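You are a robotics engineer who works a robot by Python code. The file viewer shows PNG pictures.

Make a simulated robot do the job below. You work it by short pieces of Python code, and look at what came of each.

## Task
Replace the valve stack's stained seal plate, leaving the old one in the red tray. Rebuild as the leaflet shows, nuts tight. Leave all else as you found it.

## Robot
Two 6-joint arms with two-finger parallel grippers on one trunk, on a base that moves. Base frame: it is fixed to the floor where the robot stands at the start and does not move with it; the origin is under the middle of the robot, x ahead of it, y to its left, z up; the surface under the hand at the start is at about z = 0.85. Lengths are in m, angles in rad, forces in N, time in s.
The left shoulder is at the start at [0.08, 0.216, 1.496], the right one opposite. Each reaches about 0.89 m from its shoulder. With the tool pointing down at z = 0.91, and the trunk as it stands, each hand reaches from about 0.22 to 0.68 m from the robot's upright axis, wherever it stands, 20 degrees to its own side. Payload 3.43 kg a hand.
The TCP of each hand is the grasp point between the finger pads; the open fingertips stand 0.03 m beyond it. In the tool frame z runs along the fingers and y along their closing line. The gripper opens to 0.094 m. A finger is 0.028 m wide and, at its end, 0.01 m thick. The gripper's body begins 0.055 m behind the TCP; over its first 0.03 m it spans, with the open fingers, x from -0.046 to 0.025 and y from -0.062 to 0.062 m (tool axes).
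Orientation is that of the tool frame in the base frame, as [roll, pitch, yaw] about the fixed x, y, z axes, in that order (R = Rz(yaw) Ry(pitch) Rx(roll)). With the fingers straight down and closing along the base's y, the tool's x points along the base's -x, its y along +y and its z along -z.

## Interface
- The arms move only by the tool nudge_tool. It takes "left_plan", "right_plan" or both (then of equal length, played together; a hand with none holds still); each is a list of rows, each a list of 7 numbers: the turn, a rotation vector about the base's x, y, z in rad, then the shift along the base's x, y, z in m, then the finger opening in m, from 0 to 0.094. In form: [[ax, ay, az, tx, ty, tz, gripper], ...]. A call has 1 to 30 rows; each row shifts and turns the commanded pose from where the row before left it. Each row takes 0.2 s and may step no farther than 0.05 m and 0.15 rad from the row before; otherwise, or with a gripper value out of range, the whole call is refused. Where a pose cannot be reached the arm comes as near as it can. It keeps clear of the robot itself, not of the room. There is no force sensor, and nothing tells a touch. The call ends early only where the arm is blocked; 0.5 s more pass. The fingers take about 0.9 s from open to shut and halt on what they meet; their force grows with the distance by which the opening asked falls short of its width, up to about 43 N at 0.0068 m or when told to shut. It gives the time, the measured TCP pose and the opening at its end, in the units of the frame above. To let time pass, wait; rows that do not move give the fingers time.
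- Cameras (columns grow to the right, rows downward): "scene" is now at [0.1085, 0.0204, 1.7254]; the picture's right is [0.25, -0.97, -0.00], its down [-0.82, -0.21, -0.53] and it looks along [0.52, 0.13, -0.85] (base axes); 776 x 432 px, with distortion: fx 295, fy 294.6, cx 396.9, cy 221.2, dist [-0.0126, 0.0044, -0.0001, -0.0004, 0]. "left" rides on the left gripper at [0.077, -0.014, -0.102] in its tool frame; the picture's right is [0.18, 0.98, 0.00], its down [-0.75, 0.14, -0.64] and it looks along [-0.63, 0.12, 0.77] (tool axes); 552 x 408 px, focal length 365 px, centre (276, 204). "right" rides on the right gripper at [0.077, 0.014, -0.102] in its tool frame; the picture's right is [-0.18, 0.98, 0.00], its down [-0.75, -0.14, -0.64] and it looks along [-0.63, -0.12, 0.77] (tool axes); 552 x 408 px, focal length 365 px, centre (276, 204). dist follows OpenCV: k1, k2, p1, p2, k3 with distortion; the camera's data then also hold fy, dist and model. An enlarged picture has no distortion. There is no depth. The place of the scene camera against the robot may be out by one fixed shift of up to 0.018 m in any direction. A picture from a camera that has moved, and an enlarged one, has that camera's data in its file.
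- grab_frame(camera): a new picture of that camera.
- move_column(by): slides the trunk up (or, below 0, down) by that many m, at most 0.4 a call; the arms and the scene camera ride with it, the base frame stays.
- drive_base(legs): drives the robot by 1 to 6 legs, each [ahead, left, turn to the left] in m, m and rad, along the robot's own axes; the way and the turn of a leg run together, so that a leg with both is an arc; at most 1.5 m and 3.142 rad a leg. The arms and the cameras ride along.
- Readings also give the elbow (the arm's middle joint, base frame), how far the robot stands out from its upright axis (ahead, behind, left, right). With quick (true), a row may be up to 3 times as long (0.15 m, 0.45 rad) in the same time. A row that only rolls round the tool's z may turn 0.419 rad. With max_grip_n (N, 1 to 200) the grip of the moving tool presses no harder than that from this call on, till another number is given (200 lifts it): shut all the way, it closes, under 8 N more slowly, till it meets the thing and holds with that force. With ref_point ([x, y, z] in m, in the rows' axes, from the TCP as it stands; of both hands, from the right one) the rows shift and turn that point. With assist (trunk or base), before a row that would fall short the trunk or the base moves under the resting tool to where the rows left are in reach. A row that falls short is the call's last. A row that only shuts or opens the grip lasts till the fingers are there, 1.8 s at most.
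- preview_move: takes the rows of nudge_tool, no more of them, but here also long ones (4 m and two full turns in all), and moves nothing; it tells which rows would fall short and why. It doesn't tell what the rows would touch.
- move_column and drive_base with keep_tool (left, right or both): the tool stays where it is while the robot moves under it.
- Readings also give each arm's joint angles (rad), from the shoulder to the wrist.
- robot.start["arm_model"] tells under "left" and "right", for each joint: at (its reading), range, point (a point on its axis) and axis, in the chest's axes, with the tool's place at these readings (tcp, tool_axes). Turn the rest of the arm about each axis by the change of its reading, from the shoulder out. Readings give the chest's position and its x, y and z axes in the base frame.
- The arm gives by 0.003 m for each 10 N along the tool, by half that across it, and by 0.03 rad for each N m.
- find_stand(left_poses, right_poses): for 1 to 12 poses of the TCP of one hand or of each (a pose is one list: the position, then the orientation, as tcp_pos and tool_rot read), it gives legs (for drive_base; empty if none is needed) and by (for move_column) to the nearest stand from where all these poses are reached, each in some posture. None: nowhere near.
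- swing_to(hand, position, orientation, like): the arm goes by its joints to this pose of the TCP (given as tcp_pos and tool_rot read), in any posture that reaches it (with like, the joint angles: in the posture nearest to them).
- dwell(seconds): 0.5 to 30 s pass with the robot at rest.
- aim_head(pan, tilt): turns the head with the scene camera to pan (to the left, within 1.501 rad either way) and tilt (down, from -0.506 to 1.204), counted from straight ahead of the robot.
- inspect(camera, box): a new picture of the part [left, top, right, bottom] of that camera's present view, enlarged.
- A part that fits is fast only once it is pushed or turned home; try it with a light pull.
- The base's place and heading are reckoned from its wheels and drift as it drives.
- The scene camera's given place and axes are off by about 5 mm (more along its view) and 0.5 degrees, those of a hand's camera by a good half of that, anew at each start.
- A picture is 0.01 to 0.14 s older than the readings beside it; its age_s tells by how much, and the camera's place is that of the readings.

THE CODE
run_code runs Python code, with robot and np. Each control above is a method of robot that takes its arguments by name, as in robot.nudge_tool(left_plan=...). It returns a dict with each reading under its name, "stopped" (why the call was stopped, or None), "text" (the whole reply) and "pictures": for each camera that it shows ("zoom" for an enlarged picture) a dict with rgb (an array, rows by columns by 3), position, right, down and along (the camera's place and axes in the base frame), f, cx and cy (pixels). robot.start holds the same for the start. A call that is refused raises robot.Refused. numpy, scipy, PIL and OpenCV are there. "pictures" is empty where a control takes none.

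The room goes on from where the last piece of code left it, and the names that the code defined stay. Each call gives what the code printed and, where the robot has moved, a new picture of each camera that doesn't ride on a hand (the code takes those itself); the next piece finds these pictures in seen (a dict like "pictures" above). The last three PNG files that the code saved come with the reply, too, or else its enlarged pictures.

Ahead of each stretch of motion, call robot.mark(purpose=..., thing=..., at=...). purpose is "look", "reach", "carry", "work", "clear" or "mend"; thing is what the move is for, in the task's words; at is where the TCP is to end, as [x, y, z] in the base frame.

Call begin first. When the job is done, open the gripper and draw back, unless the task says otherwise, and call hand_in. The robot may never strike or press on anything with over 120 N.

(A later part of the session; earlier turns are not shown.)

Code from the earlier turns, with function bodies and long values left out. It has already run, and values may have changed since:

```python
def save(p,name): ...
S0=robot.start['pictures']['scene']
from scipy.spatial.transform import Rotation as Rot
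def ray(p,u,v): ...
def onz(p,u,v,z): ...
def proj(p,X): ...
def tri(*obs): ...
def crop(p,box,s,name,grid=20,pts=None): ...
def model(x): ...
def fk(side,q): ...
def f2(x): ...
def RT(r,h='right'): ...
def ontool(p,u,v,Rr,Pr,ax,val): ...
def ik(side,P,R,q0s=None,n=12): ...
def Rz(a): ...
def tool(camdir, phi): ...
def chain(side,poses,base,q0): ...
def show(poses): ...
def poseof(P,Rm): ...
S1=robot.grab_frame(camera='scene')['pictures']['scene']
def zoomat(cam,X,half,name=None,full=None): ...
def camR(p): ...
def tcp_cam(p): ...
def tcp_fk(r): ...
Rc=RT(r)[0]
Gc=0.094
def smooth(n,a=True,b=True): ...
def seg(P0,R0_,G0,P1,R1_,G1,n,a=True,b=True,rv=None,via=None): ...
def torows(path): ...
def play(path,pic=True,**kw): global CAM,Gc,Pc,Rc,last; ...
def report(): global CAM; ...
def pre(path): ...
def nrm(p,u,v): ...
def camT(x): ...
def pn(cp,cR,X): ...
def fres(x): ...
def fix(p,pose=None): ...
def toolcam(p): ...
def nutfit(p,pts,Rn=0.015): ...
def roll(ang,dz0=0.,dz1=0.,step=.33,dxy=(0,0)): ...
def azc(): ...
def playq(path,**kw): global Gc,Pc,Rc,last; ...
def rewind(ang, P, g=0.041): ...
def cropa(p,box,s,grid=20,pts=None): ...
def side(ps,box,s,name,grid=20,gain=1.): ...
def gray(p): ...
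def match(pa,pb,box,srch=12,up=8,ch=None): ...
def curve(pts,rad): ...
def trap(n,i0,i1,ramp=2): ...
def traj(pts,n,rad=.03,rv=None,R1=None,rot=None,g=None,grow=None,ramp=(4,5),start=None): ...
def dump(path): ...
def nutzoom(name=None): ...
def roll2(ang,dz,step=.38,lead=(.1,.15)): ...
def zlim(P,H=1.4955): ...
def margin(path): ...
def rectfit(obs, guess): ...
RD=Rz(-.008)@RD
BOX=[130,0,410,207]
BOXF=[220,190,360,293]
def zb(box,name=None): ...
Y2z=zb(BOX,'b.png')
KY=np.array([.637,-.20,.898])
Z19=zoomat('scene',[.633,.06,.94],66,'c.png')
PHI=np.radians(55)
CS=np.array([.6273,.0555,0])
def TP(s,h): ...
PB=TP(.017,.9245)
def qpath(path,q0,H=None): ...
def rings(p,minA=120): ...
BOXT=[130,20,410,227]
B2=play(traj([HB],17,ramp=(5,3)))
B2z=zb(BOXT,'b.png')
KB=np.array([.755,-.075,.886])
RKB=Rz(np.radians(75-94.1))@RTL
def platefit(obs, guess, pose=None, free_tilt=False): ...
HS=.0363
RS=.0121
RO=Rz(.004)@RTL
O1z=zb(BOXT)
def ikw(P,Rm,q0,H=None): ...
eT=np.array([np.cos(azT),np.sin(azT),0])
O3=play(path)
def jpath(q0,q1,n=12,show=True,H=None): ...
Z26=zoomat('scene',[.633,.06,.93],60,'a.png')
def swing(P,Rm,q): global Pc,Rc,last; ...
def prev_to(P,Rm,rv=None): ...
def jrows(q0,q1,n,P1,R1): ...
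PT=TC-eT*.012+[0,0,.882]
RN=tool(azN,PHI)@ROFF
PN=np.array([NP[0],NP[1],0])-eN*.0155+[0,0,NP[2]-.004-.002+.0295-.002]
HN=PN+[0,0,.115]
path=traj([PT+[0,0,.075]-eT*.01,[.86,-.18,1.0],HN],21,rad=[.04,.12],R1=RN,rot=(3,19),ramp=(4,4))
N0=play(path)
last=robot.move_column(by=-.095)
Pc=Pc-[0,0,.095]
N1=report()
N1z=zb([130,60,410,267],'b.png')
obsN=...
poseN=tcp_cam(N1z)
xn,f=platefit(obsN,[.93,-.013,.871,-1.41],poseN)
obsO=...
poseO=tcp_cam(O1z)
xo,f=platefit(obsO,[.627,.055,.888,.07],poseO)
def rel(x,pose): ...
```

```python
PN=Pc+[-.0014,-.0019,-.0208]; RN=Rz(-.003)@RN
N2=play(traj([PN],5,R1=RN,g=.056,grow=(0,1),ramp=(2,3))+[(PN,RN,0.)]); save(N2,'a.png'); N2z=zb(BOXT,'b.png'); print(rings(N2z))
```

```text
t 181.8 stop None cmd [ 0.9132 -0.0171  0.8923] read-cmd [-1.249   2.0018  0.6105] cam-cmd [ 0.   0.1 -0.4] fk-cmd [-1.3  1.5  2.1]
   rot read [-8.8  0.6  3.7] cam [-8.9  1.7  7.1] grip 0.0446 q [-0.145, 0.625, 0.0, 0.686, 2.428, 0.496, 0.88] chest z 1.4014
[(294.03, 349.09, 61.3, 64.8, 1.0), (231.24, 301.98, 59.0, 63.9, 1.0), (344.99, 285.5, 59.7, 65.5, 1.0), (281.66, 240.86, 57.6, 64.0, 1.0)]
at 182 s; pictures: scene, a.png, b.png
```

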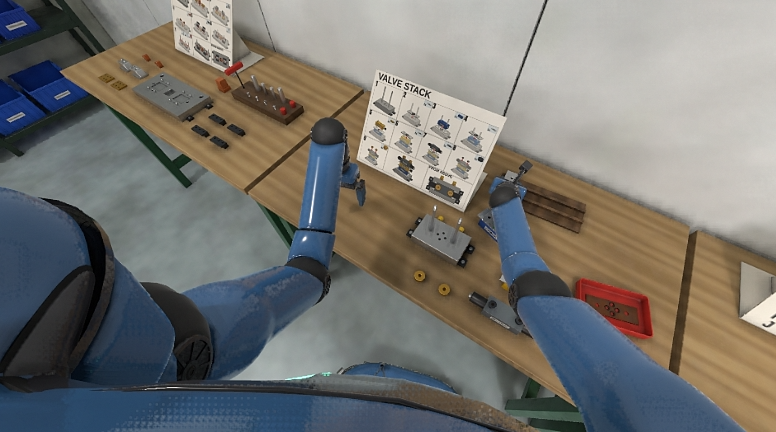

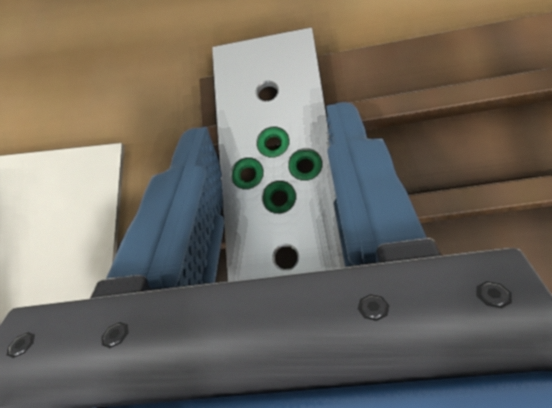

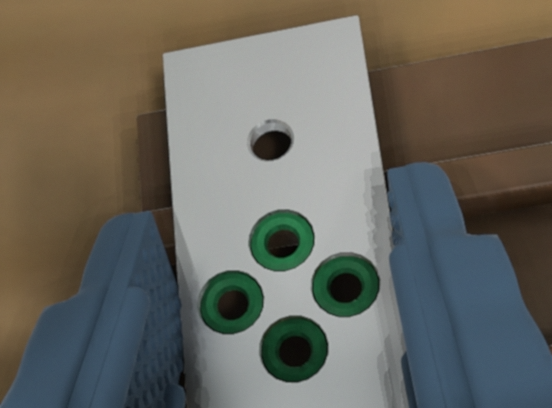

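```python
robot.mark(purpose='carry',thing='new seal plate',at=list(Pc+[0,0,.095]))
last=robot.move_column(by=.0935); Pc=Pc+[0,0,.0935]
N3=report(); N3z=zb(BOXT,'a.png'); print(rings(N3z)); N3n=zb([240,215,340,289],'b.png')
print('leaflet top',tri((S0,445,113),(S1,496,145)),tri((S0,318,99),(S1,377,97)))
HP=np.array([.6284,.040,1.05])
e,qh=ikw(HP,RO,[-.094,.133,1.6,0,0,0,0][:2]+[0,1.6,.87,-1.35,1.96]); print(e,qh)
jpath(last['right_joint angles'],qh,n=13)
```

```text
t 183.5 stop None cmd [ 0.9132 -0.0171  0.9858] read-cmd [-1.049   0.2018  0.2105] cam-cmd [ 0.3 -0.7  0.1] fk-cmd [-2.  -1.5 -0. ]
   rot read [-8.8  0.6  3.7] cam [-9.1  1.6  5.9] grip 0.0446 q [-0.143, 0.621, 0.0, 0.689, 2.431, 0.496, 0.876] chest z 1.4944
[(293.42, 348.47, 62.3, 64.6, 1.0), (230.61, 301.83, 59.5, 64.4, 1.0), (344.83, 284.5, 61.5, 65.6, 1.0), (281.44, 240.35, 58.8, 64.4, 1.0)]
leaflet top (array([0.9138, 0.0714, 1.1139]), [0.0012, 0.0012]) (array([0.8721, 0.4877, 1.1192]), [0.001, 0.001])
2.881906961050417e-10 [-0.0989  0.1369  0.      1.6345  0.8694 -1.3505  1.9968]
0.0 [ 0.911 -0.019  0.986] ends [ 0.99  -0.007  0.96 ] [ 0.864 -0.026  0.96 ] tilt 0
0.08 [ 0.92  -0.002  1.018] ends [1.001 0.018 1.006] [ 0.878 -0.011  0.985] tilt 10
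0.17 [0.918 0.017 1.05 ] ends [0.997 0.046 1.051] [0.883 0.006 1.01 ] tilt 19
0.25 [0.906 0.036 1.079] ends [0.98  0.075 1.09 ] [0.877 0.023 1.035] tilt 26
0.33 [0.886 0.055 1.102] ends [0.952 0.103 1.121] [0.863 0.04  1.055] tilt 31
0.42 [0.858 0.072 1.118] ends [0.915 0.129 1.142] [0.841 0.054 1.069] tilt 34
0.5 [0.825 0.086 1.126] ends [0.872 0.151 1.151] [0.813 0.065 1.077] tilt 35
0.58 [0.79  0.095 1.126] ends [0.825 0.167 1.149] [0.782 0.07  1.078] tilt 34
0.67 [0.754 0.098 1.119] ends [0.778 0.176 1.137] [0.749 0.069 1.073] tilt 31
0.75 [0.718 0.094 1.106] ends [0.733 0.176 1.116] [0.717 0.061 1.063] tilt 25
0.83 [0.685 0.083 1.089] ends [0.691 0.167 1.088] [0.686 0.045 1.05 ] tilt 18
0.92 [0.655 0.065 1.069] ends [0.655 0.148 1.056] [0.657 0.022 1.036] tilt 10
1.0 [0.628 0.04  1.05 ] ends [0.623 0.12  1.024] [ 0.631 -0.008  1.024] tilt 0
bulge 0.142 0.143
at 184 s; pictures: scene, a.png, b.png
```

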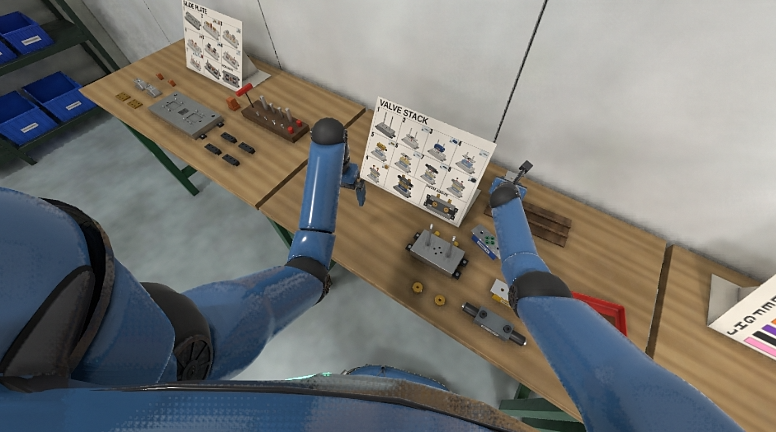

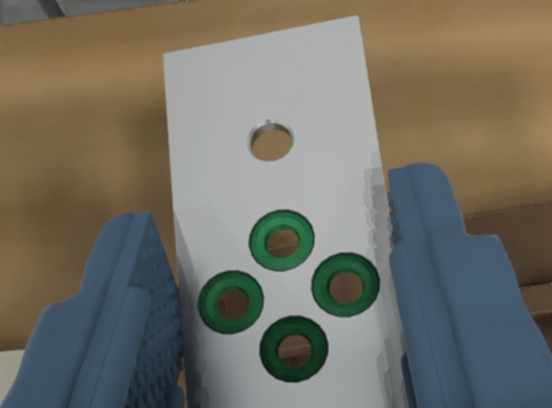

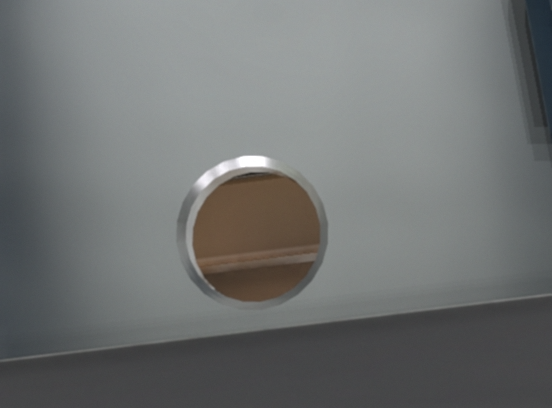

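```python
LB=np.array([.760,.054,.85]); LT=np.array([.914,.071,1.115]); LW=np.array([-.0417,.4163,0])
def dleaf(X):
    u=LT-LB; d=X-LB; a=np.clip(d@u/(u@u),0,1); b=np.clip(d@LW/(LW@LW),0,1)
    return np.linalg.norm(d-a[:,None]*u-b[:,None]*LW,axis=1).min()
e_t=np.array([np.cos(PHI),0,np.sin(PHI)]); c_t=np.array([-.010,0,.025])
HP_=[c_t+s*e_t+[0,y,0] for s in np.linspace(-.064,.064,5) for y in(-.023,.023)]+[np.array([x,y,z]) for x in(-.03,.03) for y in(-.065,.065) for z in(-.055,-.12)]+[np.array([x,y,z]) for x in(-.014,.014) for y in(-.04,.04) for z in(.03,-.01)]+[np.array([x,y,z]) for x in(.06,.11) for y in(-.01,.04) for z in(-.088,-.135)]
HP_=np.array(HP_)
def Wq(q):
    Rb=Rot.from_matrix(np.array(last['chest axes']).T).as_matrix(); o=np.array(last['chest position']); p,Rm=fk('right',q); return o+Rb@p,Rb@Rm
def bez(q0,qc,q1,s): return (1-s)**2*np.array(q0)+2*s*(1-s)*np.array(qc)+s*s*np.array(q1)
def evalq(q0,qc,q1,show=False):
    Ps=[];dm=9;tl=0;ang=0;Rp=None;ds=9
    for s in np.linspace(0,1,31):
        q=bez(q0,qc,q1,s); P,Rm=Wq(q); X=P+HP_@Rm.T; Ps.append(P); d=dleaf(X)
        if s>.05: dm=min(dm,d)
        near=np.linalg.norm(X[:,:2]-CS[:2],axis=1)<.09
        if near.any(): ds=min(ds,X[near,2].min()-1.008)
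        tilt=np.degrees(np.arccos(min(1,(Rm@np.array([np.sin(PHI),0,-np.cos(PHI)]))[2]))); tl=max(tl,tilt)
        if Rp is not None: ang+=Rot.from_matrix(Rm@Rp.T).magnitude()
        Rp=Rm
        if show and round(s*30)%2==0: print(round(s,2),P.round(3),q.round(2),'leaf',round(d,3),'tilt',round(tilt))
    return round(dm,3),round(ds,3),round(np.linalg.norm(np.diff(Ps,axis=0),axis=1).sum(),3),round(tl),round(ang,2)
q0=np.array(last['right_joint angles'])
for c0 in (.2,.35):
  for c1,c3 in ((.1,1.2),(0.,1.35),(-.1,1.45),(.2,1.05)):
    for c5 in (-.3,-.1):
        qc=[c0,c1,0,c3,1.6,c5,1.5]; print(qc,evalq(q0,qc,qh))
```

```text
[0.2, 0.1, 0, 1.2, 1.6, -0.3, 1.5] (np.float64(0.026), np.float64(0.007), np.float64(0.374), 28, 1.89)
[0.2, 0.1, 0, 1.2, 1.6, -0.1, 1.5] (np.float64(0.031), np.float64(0.011), np.float64(0.396), 28, 1.91)
[0.2, 0.0, 0, 1.35, 1.6, -0.3, 1.5] (np.float64(0.04), np.float64(0.01), np.float64(0.374), 29, 1.92)
[0.2, 0.0, 0, 1.35, 1.6, -0.1, 1.5] (np.float64(0.045), np.float64(0.013), np.float64(0.397), 29, 1.94)
[0.2, -0.1, 0, 1.45, 1.6, -0.3, 1.5] (np.float64(0.05), np.float64(0.008), np.float64(0.37), 29, 1.92)
[0.2, -0.1, 0, 1.45, 1.6, -0.1, 1.5] (np.float64(0.056), np.float64(0.011), np.float64(0.394), 29, 1.94)
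[0.2, 0.2, 0, 1.05, 1.6, -0.3, 1.5] (np.float64(0.016), np.float64(0.004), np.float64(0.375), 27, 1.87)
[0.2, 0.2, 0, 1.05, 1.6, -0.1, 1.5] (np.float64(0.017), np.float64(0.008), np.float64(0.398), 26, 1.88)
[0.35, 0.1, 0, 1.2, 1.6, -0.3, 1.5] (np.float64(0.048), np.float64(0.01), np.float64(0.432), 28, 1.92)
[0.35, 0.1, 0, 1.2, 1.6, -0.1, 1.5] (np.float64(0.05), np.float64(0.012), np.float64(0.459), 28, 1.94)
[0.35, 0.0, 0, 1.35, 1.6, -0.3, 1.5] (np.float64(0.061), np.float64(0.012), np.float64(0.431), 29, 1.95)
[0.35, 0.0, 0, 1.35, 1.6, -0.1, 1.5] (np.float64(0.063), np.float64(0.013), np.float64(0.458), 29, 1.97)
[0.35, -0.1, 0, 1.45, 1.6, -0.3, 1.5] (np.float64(0.064), np.float64(0.011), np.float64(0.428), 29, 1.95)
[0.35, -0.1, 0, 1.45, 1.6, -0.1, 1.5] (np.float64(0.067), np.float64(0.013), np.float64(0.455), 29, 1.97)
[0.35, 0.2, 0, 1.05, 1.6, -0.3, 1.5] (np.float64(0.035), np.float64(0.008), np.float64(0.434), 27, 1.89)
[0.35, 0.2, 0, 1.05, 1.6, -0.1, 1.5] (np.float64(0.036), np.float64(0.009), np.float64(0.461), 26, 1.91)
at 184 s; pictures: none, as the robot has not moved
```

```python
IDP=(np.zeros(3),tool(np.pi/2,PHI))
obsN=[(N3z,270.5,139.5,(0,HS,0)),(N3z,281.44,240.35,(0,RS,.0007)),(N3z,344.83,284.5,(RS,0,.0007)),(N3z,293.42,348.47,(0,-RS,.0007)),(N3z,230.61,301.83,(-RS,0,.0007)),(N3z,163.5,54,(-.023,.064,0)),(N3z,358,16,(.023,.064,0)),(N3n,252.5,232,(0,-HS,0))]
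for ft in (False,True):
    print('new',platefit(obsN,[0,.016,-.024,0],IDP,ft)); print('old',platefit(obsO,[0,.016,-.024,0],IDP,ft))
qc=[.25,-.1,0,1.5,1.6,-.15,1.5]
print(evalq(q0,qc,qh,True))
```

```text
new (array([ 0.0001,  0.0161, -0.0208, -0.0011]), array([ 0.1,  0.5, -0.1, -0.6,  0.3, -0.4, -0. , -0. , -0.2, -0.3, -0.1,  0.2,  0.1,  0.1, -0. ,  0.5]))
old (array([ 0.    ,  0.0167, -0.0256, -0.0014]), array([ 0.4, -0.6,  0.1,  0.2, -0.1, -0.2,  0. ,  0.2, -0.4,  0.3,  0.1,  0.2, -0.2, -0. ]))
new (array([-0.    ,  0.0165, -0.0219, -0.0026,  0.0146, -0.0013]), array([ 0.1,  0.6, -0. , -0.3,  0. , -0.1, -0. ,  0.1,  0. , -0.1, -0. , -0.1, -0.1, -0.1, -0. ,  0.1]))
old (array([-0.    ,  0.0168, -0.026 , -0.0018,  0.0048, -0.0019]), array([ 0.4, -0.5,  0.2,  0.3, -0.1, -0.1,  0. ,  0.2, -0.4,  0.2,  0. ,  0.1, -0.2, -0.2]))
0.0 [ 0.911 -0.019  0.986] [-0.14  0.62  0.    0.69  2.43  0.5   0.88] leaf 0.025 tilt 0
0.07 [ 0.914 -0.051  0.987] [-0.09  0.53  0.    0.79  2.32  0.41  0.96] leaf 0.058 tilt 6
0.13 [ 0.911 -0.075  0.993] [-0.05  0.45  0.    0.89  2.21  0.31  1.04] leaf 0.084 tilt 12
0.2 [ 0.903 -0.091  1.003] [-0.02  0.37  0.    0.99  2.1   0.22  1.12] leaf 0.103 tilt 17
0.27 [ 0.891 -0.098  1.014] [0.01 0.3  0.   1.07 1.99 0.11 1.2 ] leaf 0.117 tilt 21
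0.33 [ 0.877 -0.098  1.027] [0.04 0.25 0.   1.15 1.89 0.   1.28] leaf 0.118 tilt 25
0.4 [ 0.859 -0.091  1.04 ] [ 0.05  0.2   0.    1.23  1.78 -0.11  1.35] leaf 0.108 tilt 28
0.47 [ 0.838 -0.079  1.051] [ 0.06  0.16  0.    1.3   1.68 -0.23  1.43] leaf 0.085 tilt 30
0.53 [ 0.816 -0.063  1.06 ] [ 0.07  0.12  0.    1.36  1.57 -0.35  1.51] leaf 0.067 tilt 31
0.6 [ 0.791 -0.044  1.066] [ 0.06  0.1   0.    1.42  1.47 -0.48  1.58] leaf 0.069 tilt 30
0.67 [ 0.764 -0.025  1.068] [ 0.05  0.09  0.    1.47  1.37 -0.61  1.65] leaf 0.071 tilt 28
0.73 [ 0.737 -0.006  1.068] [ 0.03  0.08  0.    1.51  1.27 -0.75  1.72] leaf 0.089 tilt 25
0.8 [0.708 0.011 1.065] [ 0.01  0.08  0.    1.55  1.17 -0.89  1.79] leaf 0.111 tilt 20
0.87 [0.68  0.024 1.06 ] [-0.02  0.09  0.    1.59  1.07 -1.04  1.86] leaf 0.127 tilt 14
0.93 [0.653 0.034 1.055] [-0.06  0.11  0.    1.61  0.97 -1.19  1.93] leaf 0.146 tilt 8
1.0 [0.628 0.04  1.05 ] [-0.1   0.14  0.    1.63  0.87 -1.35  2.  ] leaf 0.166 tilt 0
(np.float64(0.058), np.float64(0.013), np.float64(0.412), 31, 1.97)
at 184 s; pictures: none, as the robot has not moved
```

```python
def qrows(q0,qc,q1,n,P1,R1,ramp=(3,5)):
    ss=np.linspace(0,1,200); W=[Wq(bez(q0,qc,q1,s)) for s in ss]
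    L=np.r_[0,np.cumsum([np.hypot(np.linalg.norm(b[0]-a[0]),.2*Rot.from_matrix(b[1]@a[1].T).magnitude()) for a,b in zip(W,W[1:])])]
    w=np.array([min(1,((i+.7)/ramp[0])**1.3,((n-i-.3)/ramp[1])**1.3) for i in range(n)]); u=np.cumsum(w)/w.sum()
    (Pa,Ra),(Pb,Rb_)=W[0],W[-1]; dRa=Rot.from_matrix(Ra.T@Rc).as_rotvec(); dRb=Rot.from_matrix(Rb_.T@R1).as_rotvec(); out=[]
    for s in np.interp(u*L[-1],L,ss):
        P,Rm=Wq(bez(q0,qc,q1,s)); out.append((P+(1-s)*(Pc-Pa)+s*(P1-Pb),Rm@Rot.from_rotvec((1-s)*dRa+s*dRb).as_matrix(),Gc))
    return out
HP=np.array([.6287,.0400,1.046]); e,qh=ikw(HP,RO,qh)
path=qrows(q0,qc,qh,24,HP,RO); pre(path)
robot.mark(purpose='carry',thing='new seal plate onto the studs',at=[.6287,.04,.912])
N4=play(path); save(N4,'a.png'); N4z=zb(BOXT,'b.png'); print(rings(N4z)); N4n=zb([240,215,340,289])
Z29=zoomat('scene',[.633,.055,1.01],50,'c.png')
```

```text
max step 0.022 0.108 24
every row is in reach
t 188.7 stop None cmd [0.6287 0.04   1.046 ] read-cmd [-1.1  0.6  0.8] cam-cmd [-1.1 -0.4  0.8] fk-cmd [-1.  -1.2  1.2]
   rot read [ 6.6 -7.6  3.1] cam [ 4.2 -7.1  7.2] grip 0.0446 q [-0.096, 0.131, 0.0, 1.63, 0.876, -1.342, 1.977] chest z 1.4945
[(293.5, 348.03, 63.0, 66.3, 1.0), (231.94, 300.9, 58.1, 61.5, 1.0), (344.75, 283.8, 62.0, 66.1, 1.0), (281.3, 239.4, 58.7, 64.2, 1.0)]
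at 189 s; pictures: scene, a.png, b.png, c.png
```

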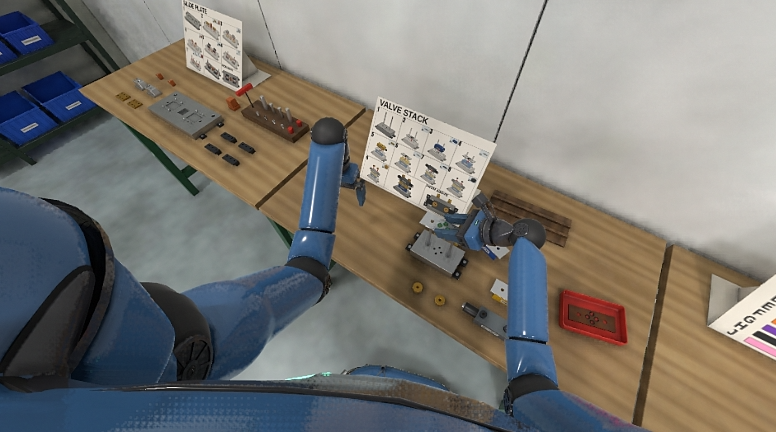

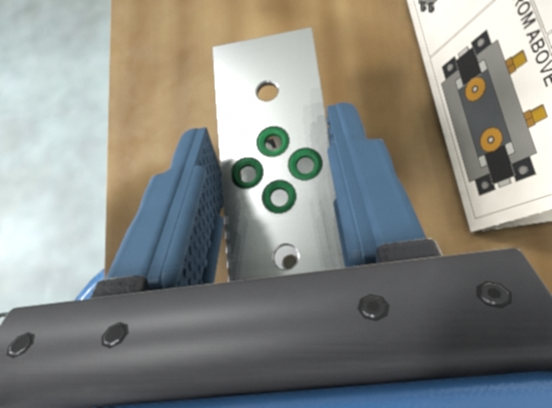

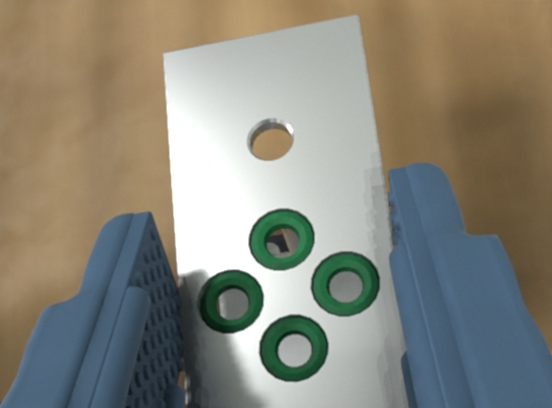

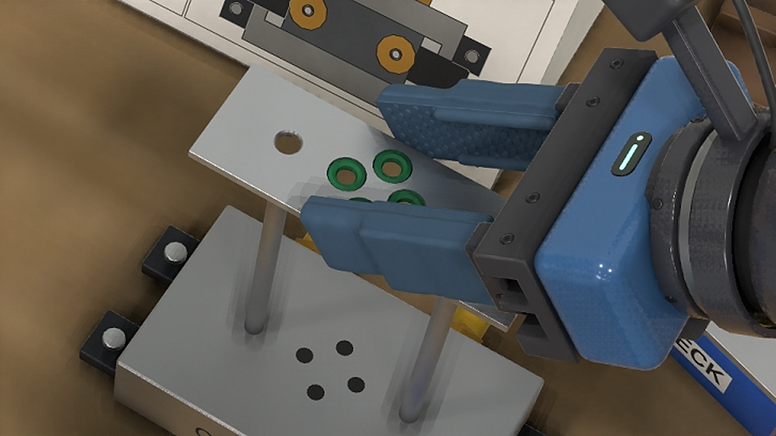

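```python
crop(N4n,(150,130,370,330),4,'a.png'); crop(Z26,(300,80,500,220),5,'b.png',10); crop(Z29,(250,110,430,210),5,'c.png',10)
```

```text
at 189 s; pictures: a.png, b.png, c.png
```

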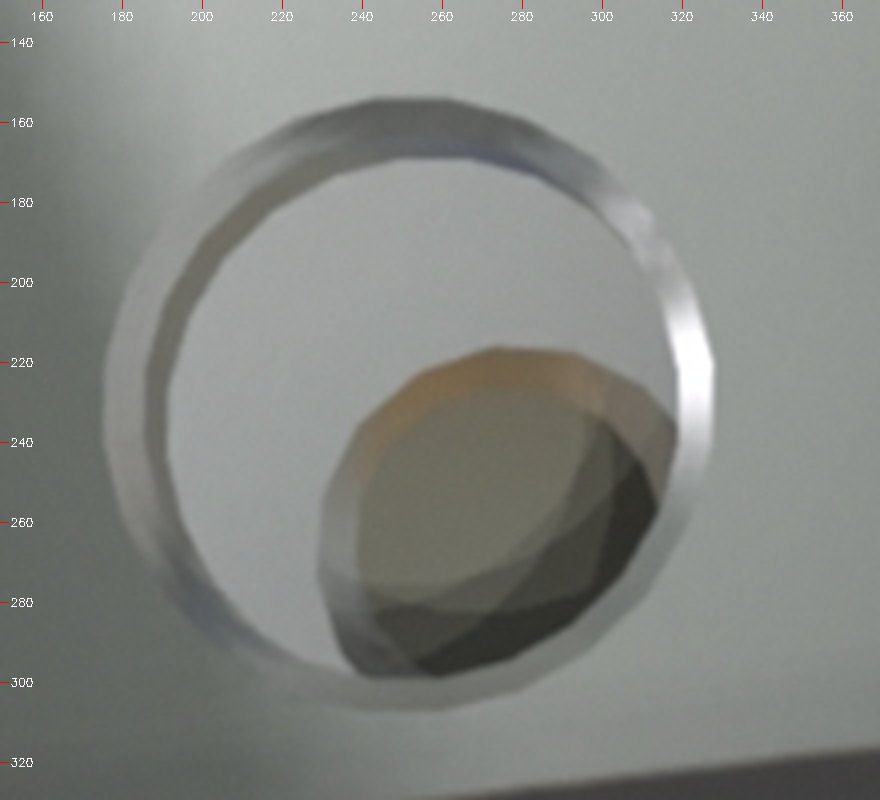

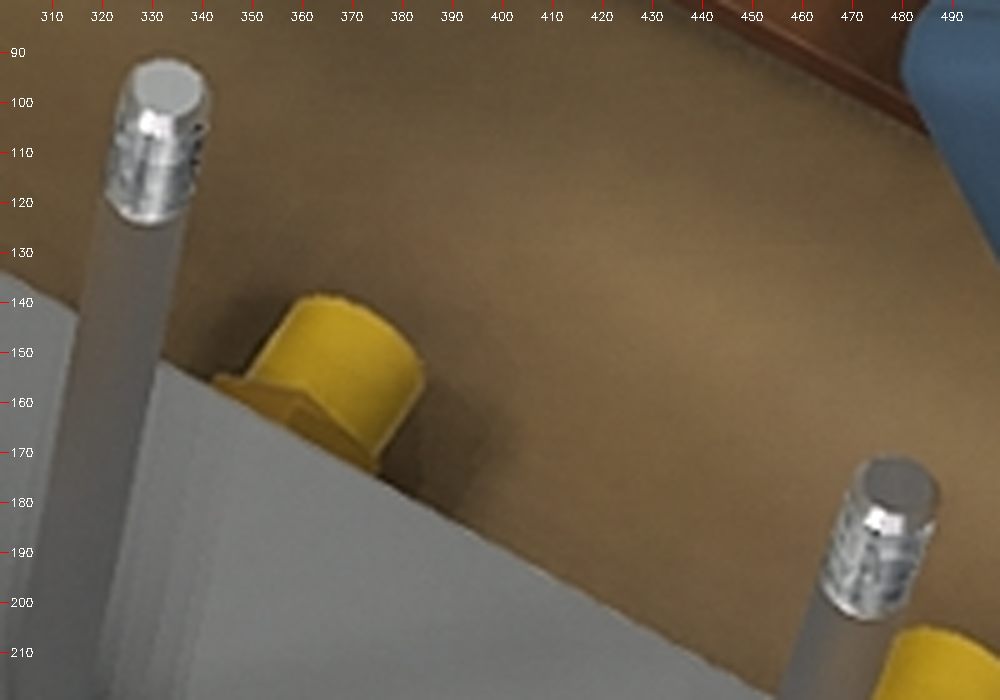

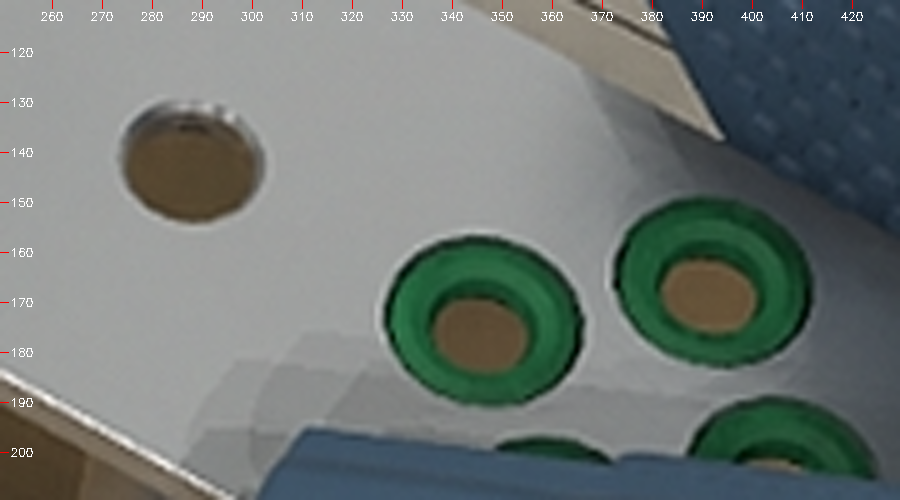

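```python
pose=tcp_cam(N4n); zt=pose[0][2]-.0215; print(zt)
h=onz(fix(N4n,pose),251.5,230.5,zt); s_=onz(fix(N4n,pose),278,265,1.0077); print('near hole',h,'stud',s_,'move',((s_-h)*1e3)[:2])
hf=onz(fix(N4z,pose),270.5,138.5,zt); print('far hole',hf,'yaw',np.arctan2(h[0]-hf[0],hf[1]-h[1]))
SL,SR=onz(Z26,333,97,1.0077),onz(Z26,479,176.5,1.0077); hs=onz(Z29,288,141.8,zt); print('scene studs',SL,SR,np.arctan2(SR[0]-SL[0],SL[1]-SR[1]),'far hole',hs,'move',((SL-hs)*1e3)[:2])
a,b=onz(Z29,346.3,173.8,zt+.0007),onz(Z29,392.3,166,zt+.0007); print(a,b)
print('base ports',[onz(Z26,u,v,.884)[:2] for u,v in [(350,252),(383.5,246)]],[onz(Z29,u,v,.884)[:2] for u,v in [(304.5,355),(344.5,348)]])
```

```text
1.0252573119274764
near hole [0.629  0.0199 1.0253] stud [0.6289 0.0192 1.0077] move [-0.1314 -0.6448]
far hole [0.6239 0.0931 1.0253] yaw 0.06913534500348009
scene studs [0.6286 0.097  1.0077] [0.6332 0.0247 1.0077] 0.06420696272996551 far hole [0.6287 0.0976 1.0253] move [-0.1052 -0.5934]
[0.6296 0.0733 1.026 ] [0.6424 0.062  1.026 ]
base ports [array([0.6296, 0.0728]), array([0.6424, 0.0615])] [array([0.6294, 0.0728]), array([0.6421, 0.0615])]
at 189 s; pictures: none, as the robot has not moved
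```

```python
PI_=np.array([.6286,.0394,1.015])
N5=play(traj([[.6286,.0394,1.040],PI_],8,rad=[.003],ramp=(2,2))); N5z=zb(BOXT,'a.png'); print(rings(N5z), match(N4z,N5z,(335,5,375,40),25)); save(N5,'b.png')
```

```text
t 190.6 stop None cmd [0.6286 0.0394 1.015 ] read-cmd [-1.6 -0.9  0.9] cam-cmd [ 0.1 -0.4  0.7] fk-cmd [-2.  -1.3  1.6]
   rot read [-0.5 -6.9  2.8] cam [-2.6 -7.4  4. ] grip 0.0446 q [-0.098, 0.127, 0.0, 1.543, 0.887, -1.286, 1.909] chest z 1.4945
[(293.52, 348.06, 62.7, 66.0, 1.0), (232.0, 300.96, 57.8, 61.3, 1.0), (344.76, 283.87, 61.6, 65.8, 1.0), (281.35, 239.47, 58.2, 64.0, 1.0)] (0.12, -0.25, 0.99)
at 191 s; pictures: scene, a.png, b.png
```

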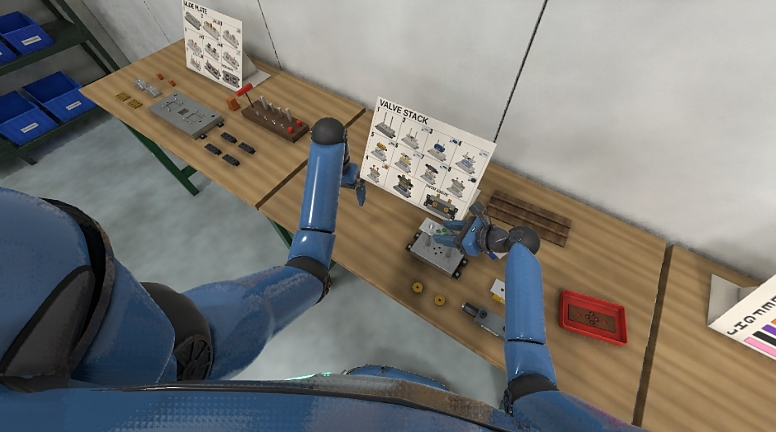

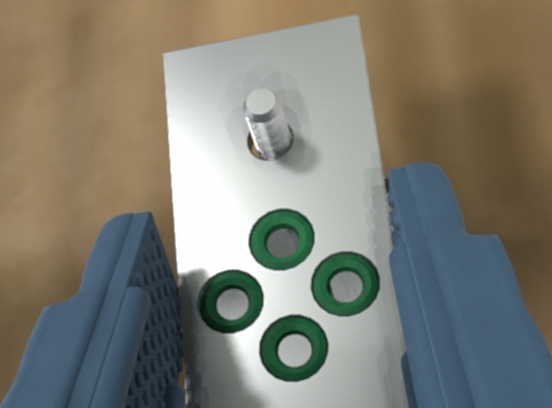

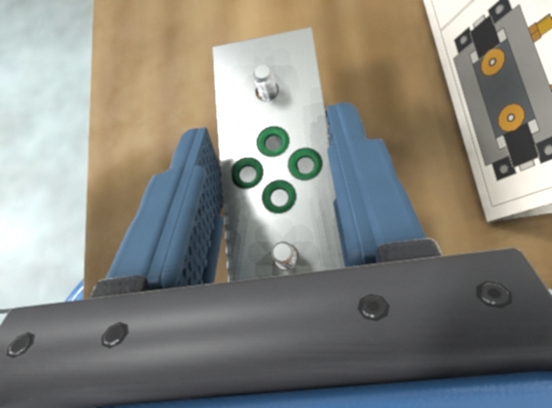

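```python
PS=np.array([.6288,.0399,.912])
N6=play(traj([PS],13,ramp=(3,5))); N6z=zb(BOXT); print(rings(N6z), match(N5z,N6z,(335,5,375,40),25))
robot.mark(purpose='clear',thing='new seal plate',at=list(PS))
N7=play([(PS,Rc,.066)]); N7z=zb(BOXT,'a.png'); print(rings(N7z))
Z30=zoomat('scene',[.615,.05,.89],40,'b.png')
```

```text
t 193.4 stop None cmd [0.6288 0.0399 0.912 ] read-cmd [-1.4 -1.1  1.5] cam-cmd [-0.7 -0.5  1.6] fk-cmd [-2.2 -0.2  2. ]
   rot read [-0.5 -6.9  2.8] cam [-0.9 -6.5  6.6] grip 0.0446 q [-0.099, 0.188, 0.0, 1.136, 1.004, -1.082, 1.607] chest z 1.4939
[(293.4, 347.91, 62.8, 65.9, 1.0), (232.24, 300.47, 58.4, 60.0, 0.99), (344.75, 283.53, 61.4, 65.2, 1.0), (281.25, 239.16, 57.7, 63.6, 1.0)] (-0.12, -0.12, 0.93)
t 194.4 stop None cmd [0.6288 0.0399 0.912 ] read-cmd [-0.9 -1.   1.5] cam-cmd [0.1 1.1 3.4] fk-cmd [-1.3  0.1  2. ]
   rot read [-0.5 -6.9  2.8] cam [-0.3 -5.9  5.1] grip 0.0656 q [-0.099, 0.19, 0.0, 1.133, 1.005, -1.08, 1.606] chest z 1.4939
[(293.9, 355.03, 61.4, 64.5, 1.0), (233.26, 309.19, 57.2, 61.0, 1.0), (344.01, 292.23, 60.1, 64.2, 1.0), (282.02, 248.96, 56.2, 61.7, 1.0)]
at 194 s; pictures: scene, a.png, b.png
```

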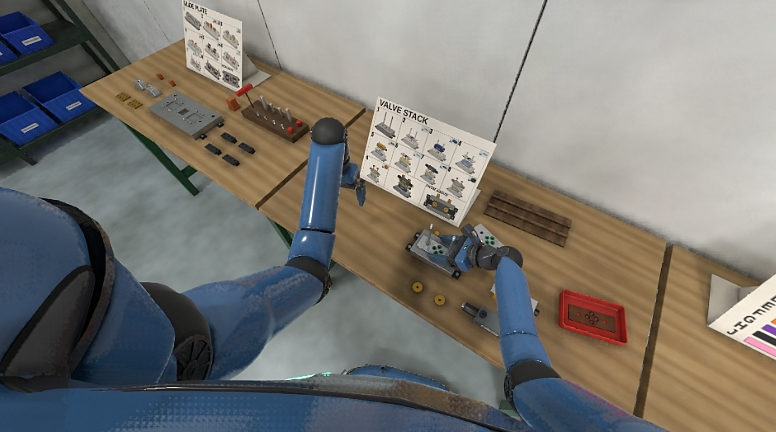

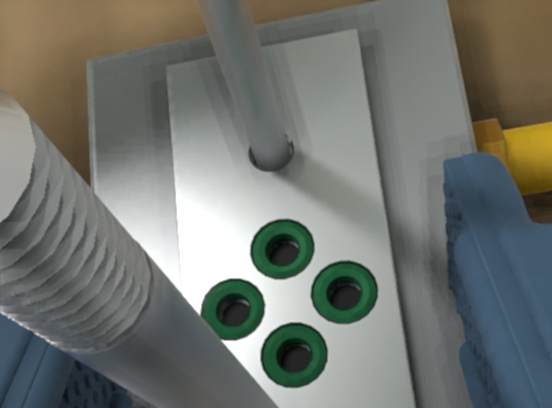

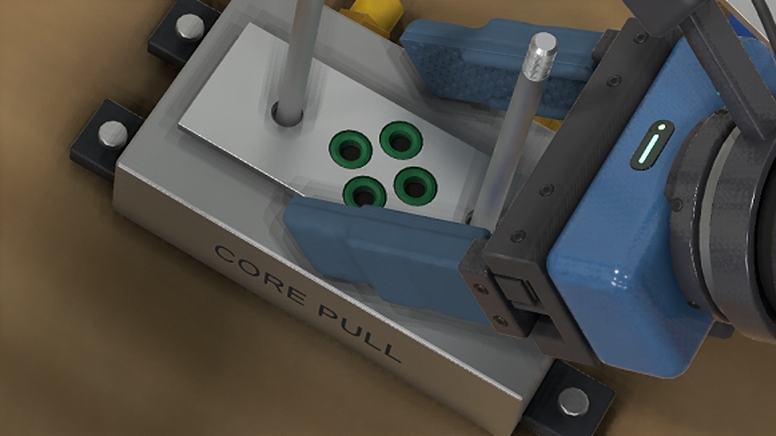

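```python
path=traj([TP(.05,.945),TP(.11,.965),KB+[-.003,-.012,.065],KB],21,rad=[.03,.04,.03],R1=RKB,rot=(8,16),g=.07,grow=(9,10),ramp=(4,6)); pre(path)
robot.mark(purpose='reach',thing='CHECK block with its plate',at=list(KB))
B5=play(path); B5z=zb(BOXT,'a.png'); print(rings(B5z)); print(rings(B2z))
Z31=zoomat('scene',[.633,.06,.93],66,'b.png')
```

```text
max step 0.018 0.056 21
every row is in reach
t 198.9 stop None cmd [ 0.755 -0.075  0.886] read-cmd [-1.1  0.3  1. ] cam-cmd [0.3 0.6 0.2] fk-cmd [-1.2  0.5  1.3]
   rot read [-2.1 -7.8  3.5] cam [-5.5 -7.1  4.3] grip 0.0698 q [0.204, 0.342, 0.0, 0.82, 1.091, -0.97, 1.459] chest z 1.4939
[(277.75, 312.87, 72.1, 76.9, 1.0), (206.17, 260.67, 67.4, 74.2, 1.0), (336.92, 239.64, 69.4, 76.5, 1.0), (264.3, 190.68, 65.8, 73.3, 1.0)]
[(277.49, 313.02, 71.5, 76.1, 1.0), (206.91, 261.0, 66.1, 72.8, 1.0), (336.47, 240.18, 69.6, 75.9, 1.0), (264.61, 191.48, 65.2, 72.9, 1.0)]
at 199 s; pictures: scene, a.png, b.png
```

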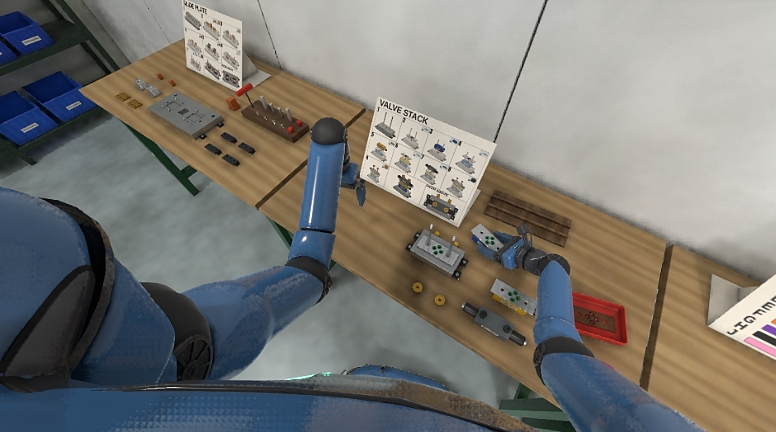

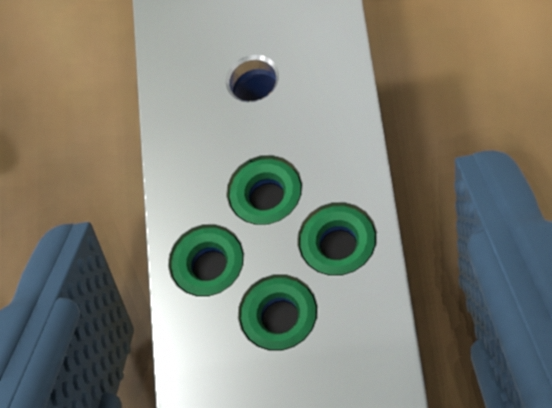

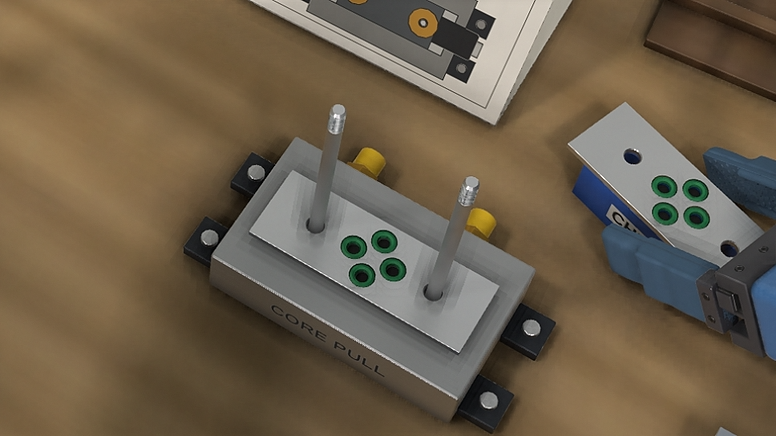

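```python
playq([(KB,RKB,0.)]); print(last['right_grip_width'])
HB2=np.array([.6285,.0385,1.053])
path=traj([[.755,-.075,1.0],[.70,-.012,1.054],HB2],21,rad=[.05,.04],R1=RO,rot=(5,17),ramp=(4,6)); pre(path)
robot.mark(purpose='carry',thing='CHECK block with its plate onto the studs',at=list(PB))
B6=play(path); save(B6,'a.png'); B6z=zb(BOXT); print(rings(B6z)); B6n=zb([230,205,330,279],'b.png')
Z32=zoomat('scene',[.633,.055,1.01],50,'c.png')
```

```text
0.0499
max step 0.018 0.034 21
every row is in reach
t 205.7 stop None cmd [0.6285 0.0385 1.053 ] read-cmd [0.5 0.5 0.4] cam-cmd [ 1.9  0.2 -0.3] fk-cmd [ 0.6 -0.3  0.4]
   rot read [ 1.5 -5.6  6.5] cam [ 0.9 -5.7  7.3] grip 0.0499 q [-0.093, 0.134, 0.0, 1.649, 0.871, -1.363, 1.993] chest z 1.4943
[(276.9, 314.49, 72.0, 76.5, 1.0), (205.76, 262.59, 66.6, 73.2, 1.0), (335.74, 241.26, 69.9, 76.0, 1.0), (263.44, 192.65, 65.5, 73.1, 1.0)]
at 206 s; pictures: scene, a.png, b.png, c.png
```

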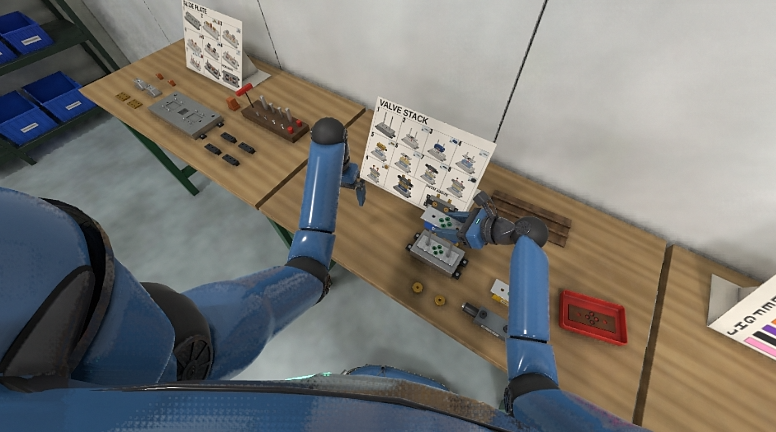

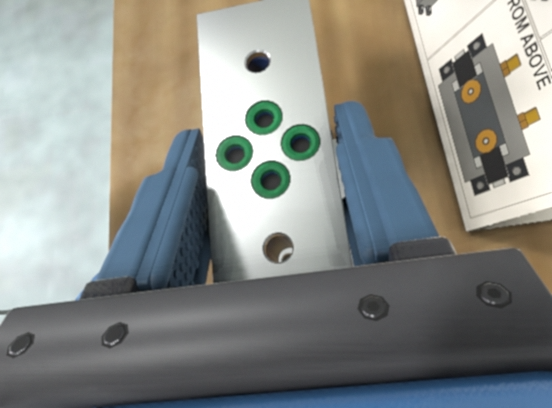

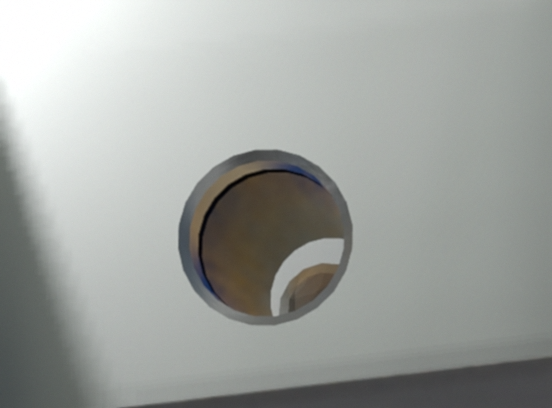

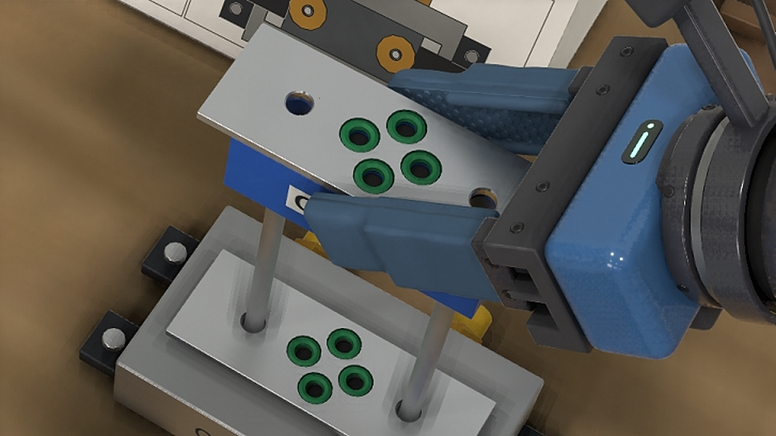

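```python
rg=rings(B6z); pose=tcp_cam(B6n)
obs=[(B6z,*rg[3][:2],(0,RS,.0007)),(B6z,*rg[2][:2],(RS,0,.0007)),(B6z,*rg[0][:2],(0,-RS,.0007)),(B6z,*rg[1][:2],(-RS,0,.0007)),(B6n,265.5,237,(0,-HS,0)),(B6,257.5,61,(0,HS,0)),(B6,197,15,(-.023,.064,0))]
x,f=platefit(obs,[.628,.055,1.05,.07],pose); print(x,f); x2,f=platefit(obs,[.628,.055,1.05,.07],pose,True); print(x2,f)
zt=x[2]
h=onz(fix(B6n,pose),265.5,237,zt); s_=onz(fix(B6n,pose),329.5,313.5,1.006); print('near: move',((s_-h)*1e3)[:2])
hs=onz(Z32,300,103,zt); print('far: move',((SL-hs)*1e3)[:2]); hs2=onz(Z32,483.5,198.5,zt); print('near scene: move',((SR-hs2)*1e3)[:2])
rs=rings(Z32); print([ (onz(Z32,u,v,zt+.0007) if v<250 else onz(Z32,u,v,.8887)).round(4) for u,v,*_ in rs])
print('leaflet shift vs lift-off',match(B2,B6,(445,40,530,200),8))
```

```text
[0.6292 0.0556 1.0514 0.0732] [-0.1 -0.5  0.2 -0.4 -0.1 -0.2 -0.4 -0.3  0.1  0.5  0.2  0.9  0.   0.1]
[ 0.629   0.056   1.0503  0.0714  0.0212 -0.0236] [-0.2 -0.3 -0.2 -0.3 -0.1  0.1  0.1  0.1  0.2  0.1  0.1  0.6  0.1 -0.3]
near: move [-1.3312 -0.0311]
far: move [-1.0667  0.8214]
near scene: move [-1.8542  0.0423]
[array([0.6173, 0.0605, 0.8887]), array([0.6301, 0.0493, 0.8887]), array([0.6285, 0.0733, 0.8887]), array([0.6413, 0.062 , 0.8887]), array([0.6193, 0.0594, 1.0521]), array([0.6321, 0.0481, 1.0521]), array([ 0.6874, -0.0069,  1.0521]), array([0.6305, 0.0722, 1.0521]), array([0.6433, 0.0611, 1.0521])]
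leaflet shift vs lift-off (-0.75, -0.88, 1.0)
at 206 s; pictures: none, as the robot has not moved
```

```python
RB2=Rz(-.007)@RO; XB=np.array([.6270,.0388,0])
B7=play(traj([XB+[0,0,1.051],XB+[0,0,1.034]],7,rad=[.002],R1=RB2,rot=(0,2),ramp=(2,2))); B7z=zb(BOXT); print(rings(B7z)); B7n=zb([230,205,330,279],'b.png')
```

```text
t 207.3 stop None cmd [0.627  0.0388 1.034 ] read-cmd [-0.6 -1.1 -1. ] cam-cmd [2.8 1.  0.2] fk-cmd [ 0.7 -0.2  1.1]
   rot read [-1.6 -5.7  1.5] cam [-2.3 -6.1  6.5] grip 0.0499 q [-0.098, 0.124, 0.0, 1.606, 0.873, -1.319, 1.96] chest z 1.4943
[(276.94, 314.53, 72.1, 76.6, 1.0), (205.88, 262.73, 66.5, 73.4, 1.0), (335.79, 241.36, 70.4, 76.3, 1.0), (263.56, 192.93, 65.4, 73.4, 1.0)]
at 207 s; pictures: scene, b.png
```

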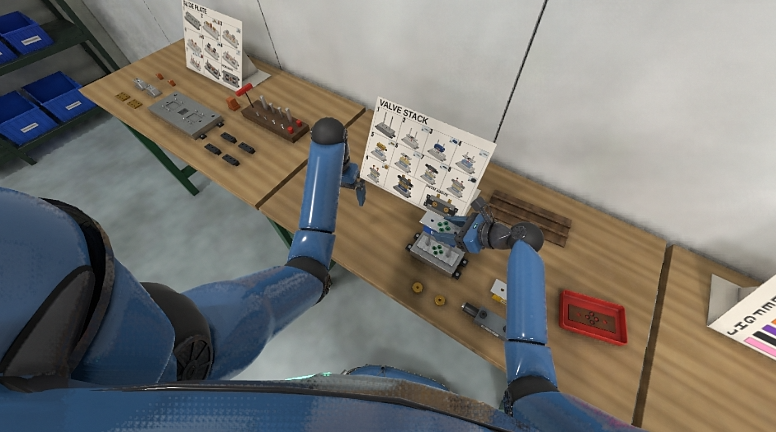

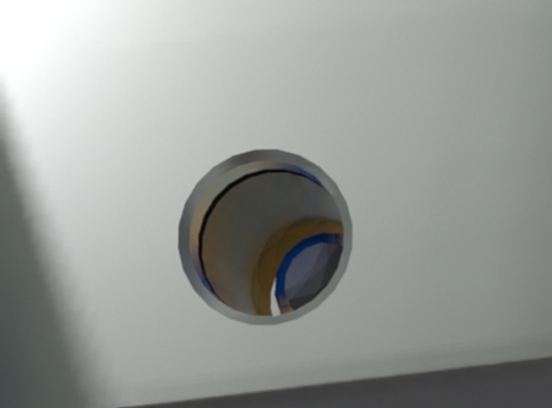

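```python
PB2=np.array([.6279,.0392,.923])
B8=play(traj([PB2],16,ramp=(3,5))); B8z=zb(BOXT); print(rings(B8z))
```

```text
t 210.7 stop None cmd [0.6279 0.0392 0.923 ] read-cmd [ 0.8 -1.8  1.8] cam-cmd [0.7 0.3 2.9] fk-cmd [ 0.4 -1.8  4.2]
   rot read [ 5.6 -8.3  3.3] cam [ 6.1 -7.9  5.8] grip 0.0499 q [-0.094, 0.171, 0.0, 1.196, 0.993, -1.101, 1.644] chest z 1.4947
[(277.0, 314.4, 71.0, 75.8, 1.0), (208.63, 261.5, 65.1, 66.2, 0.98), (335.87, 241.38, 69.2, 75.4, 1.0), (263.58, 193.11, 64.6, 72.7, 1.0)]
at 211 s; pictures: scene, 332_zoom.png
```

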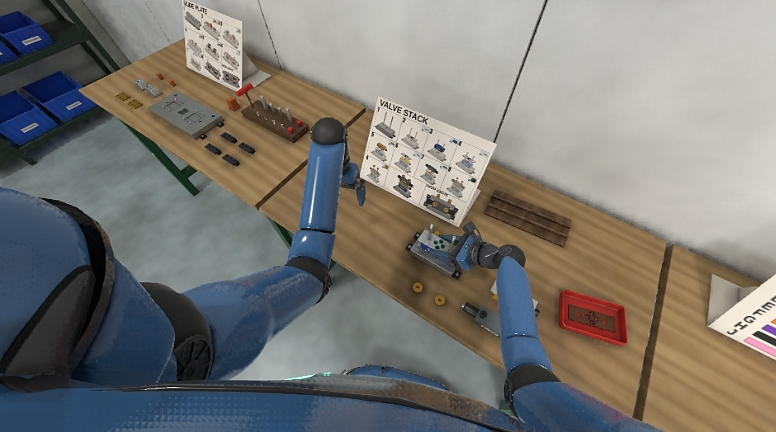

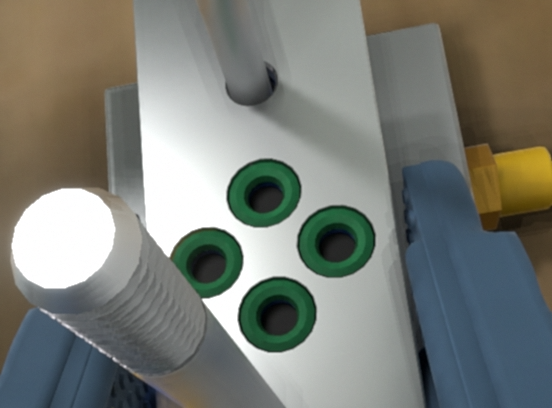

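```python
robot.mark(purpose='clear',thing='CHECK block',at=list(PB2))
playq([(PB2,Rc,.068)])
KY2=KY+[0,0,-.0007]
path=traj([TP(.017+.075,.9245+.05),[.637,-.2,.965],KY2],20,rad=[.04,.045],R1=RD,rot=(6,16),ramp=(4,6)); pre(path)
robot.mark(purpose='reach',thing='THROTTLE block with its plate',at=list(KY2))
Y5=play(path); Y5z=zb(BOX,'a.png'); Y5f=zb(BOXF); print(rings(Y5z)); print(rings(Y2z))
Z33=zoomat('scene',[.633,.06,.94],66,'b.png')
print('plate 2 vs before',match(Z19,Z33,(335,195,425,275),8),match(Z19,Z33,(440,290,490,345),8),'bolt',match(Z19,Z33,(195,232,225,260),8))
```

```text
max step 0.021 0.12 20
every row is in reach
t 215.8 stop None cmd [ 0.637  -0.2     0.8973] read-cmd [-0.9 -0.3  1. ] cam-cmd [0.3 0.4 0.3] fk-cmd [-0.7 -0.2  0.7]
   rot read [-1.  -0.7  6.6] cam [1.1 0.9 8.7] grip 0.0682 q [0.072, 0.047, 0.0, 1.545, 0.002, -1.592, 1.822] chest z 1.4934
[(289.26, 386.95, 45.9, 71.0, 0.98), (215.49, 350.1, 58.3, 71.0, 1.0), (341.52, 330.98, 61.4, 72.9, 1.0), (264.84, 284.49, 65.9, 76.3, 1.0)]
[(290.74, 384.24, 50.1, 68.1, 0.99), (216.68, 345.13, 58.5, 70.6, 1.0), (342.95, 326.3, 61.3, 73.3, 1.0), (265.89, 279.81, 68.2, 77.1, 1.0)]
plate 2 vs before (-5.25, 0.38, 0.99) (-5.38, 0.62, 0.94) bolt (-5.25, 1.38, 0.99)
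at 216 s; pictures: scene, a.png, b.png
```

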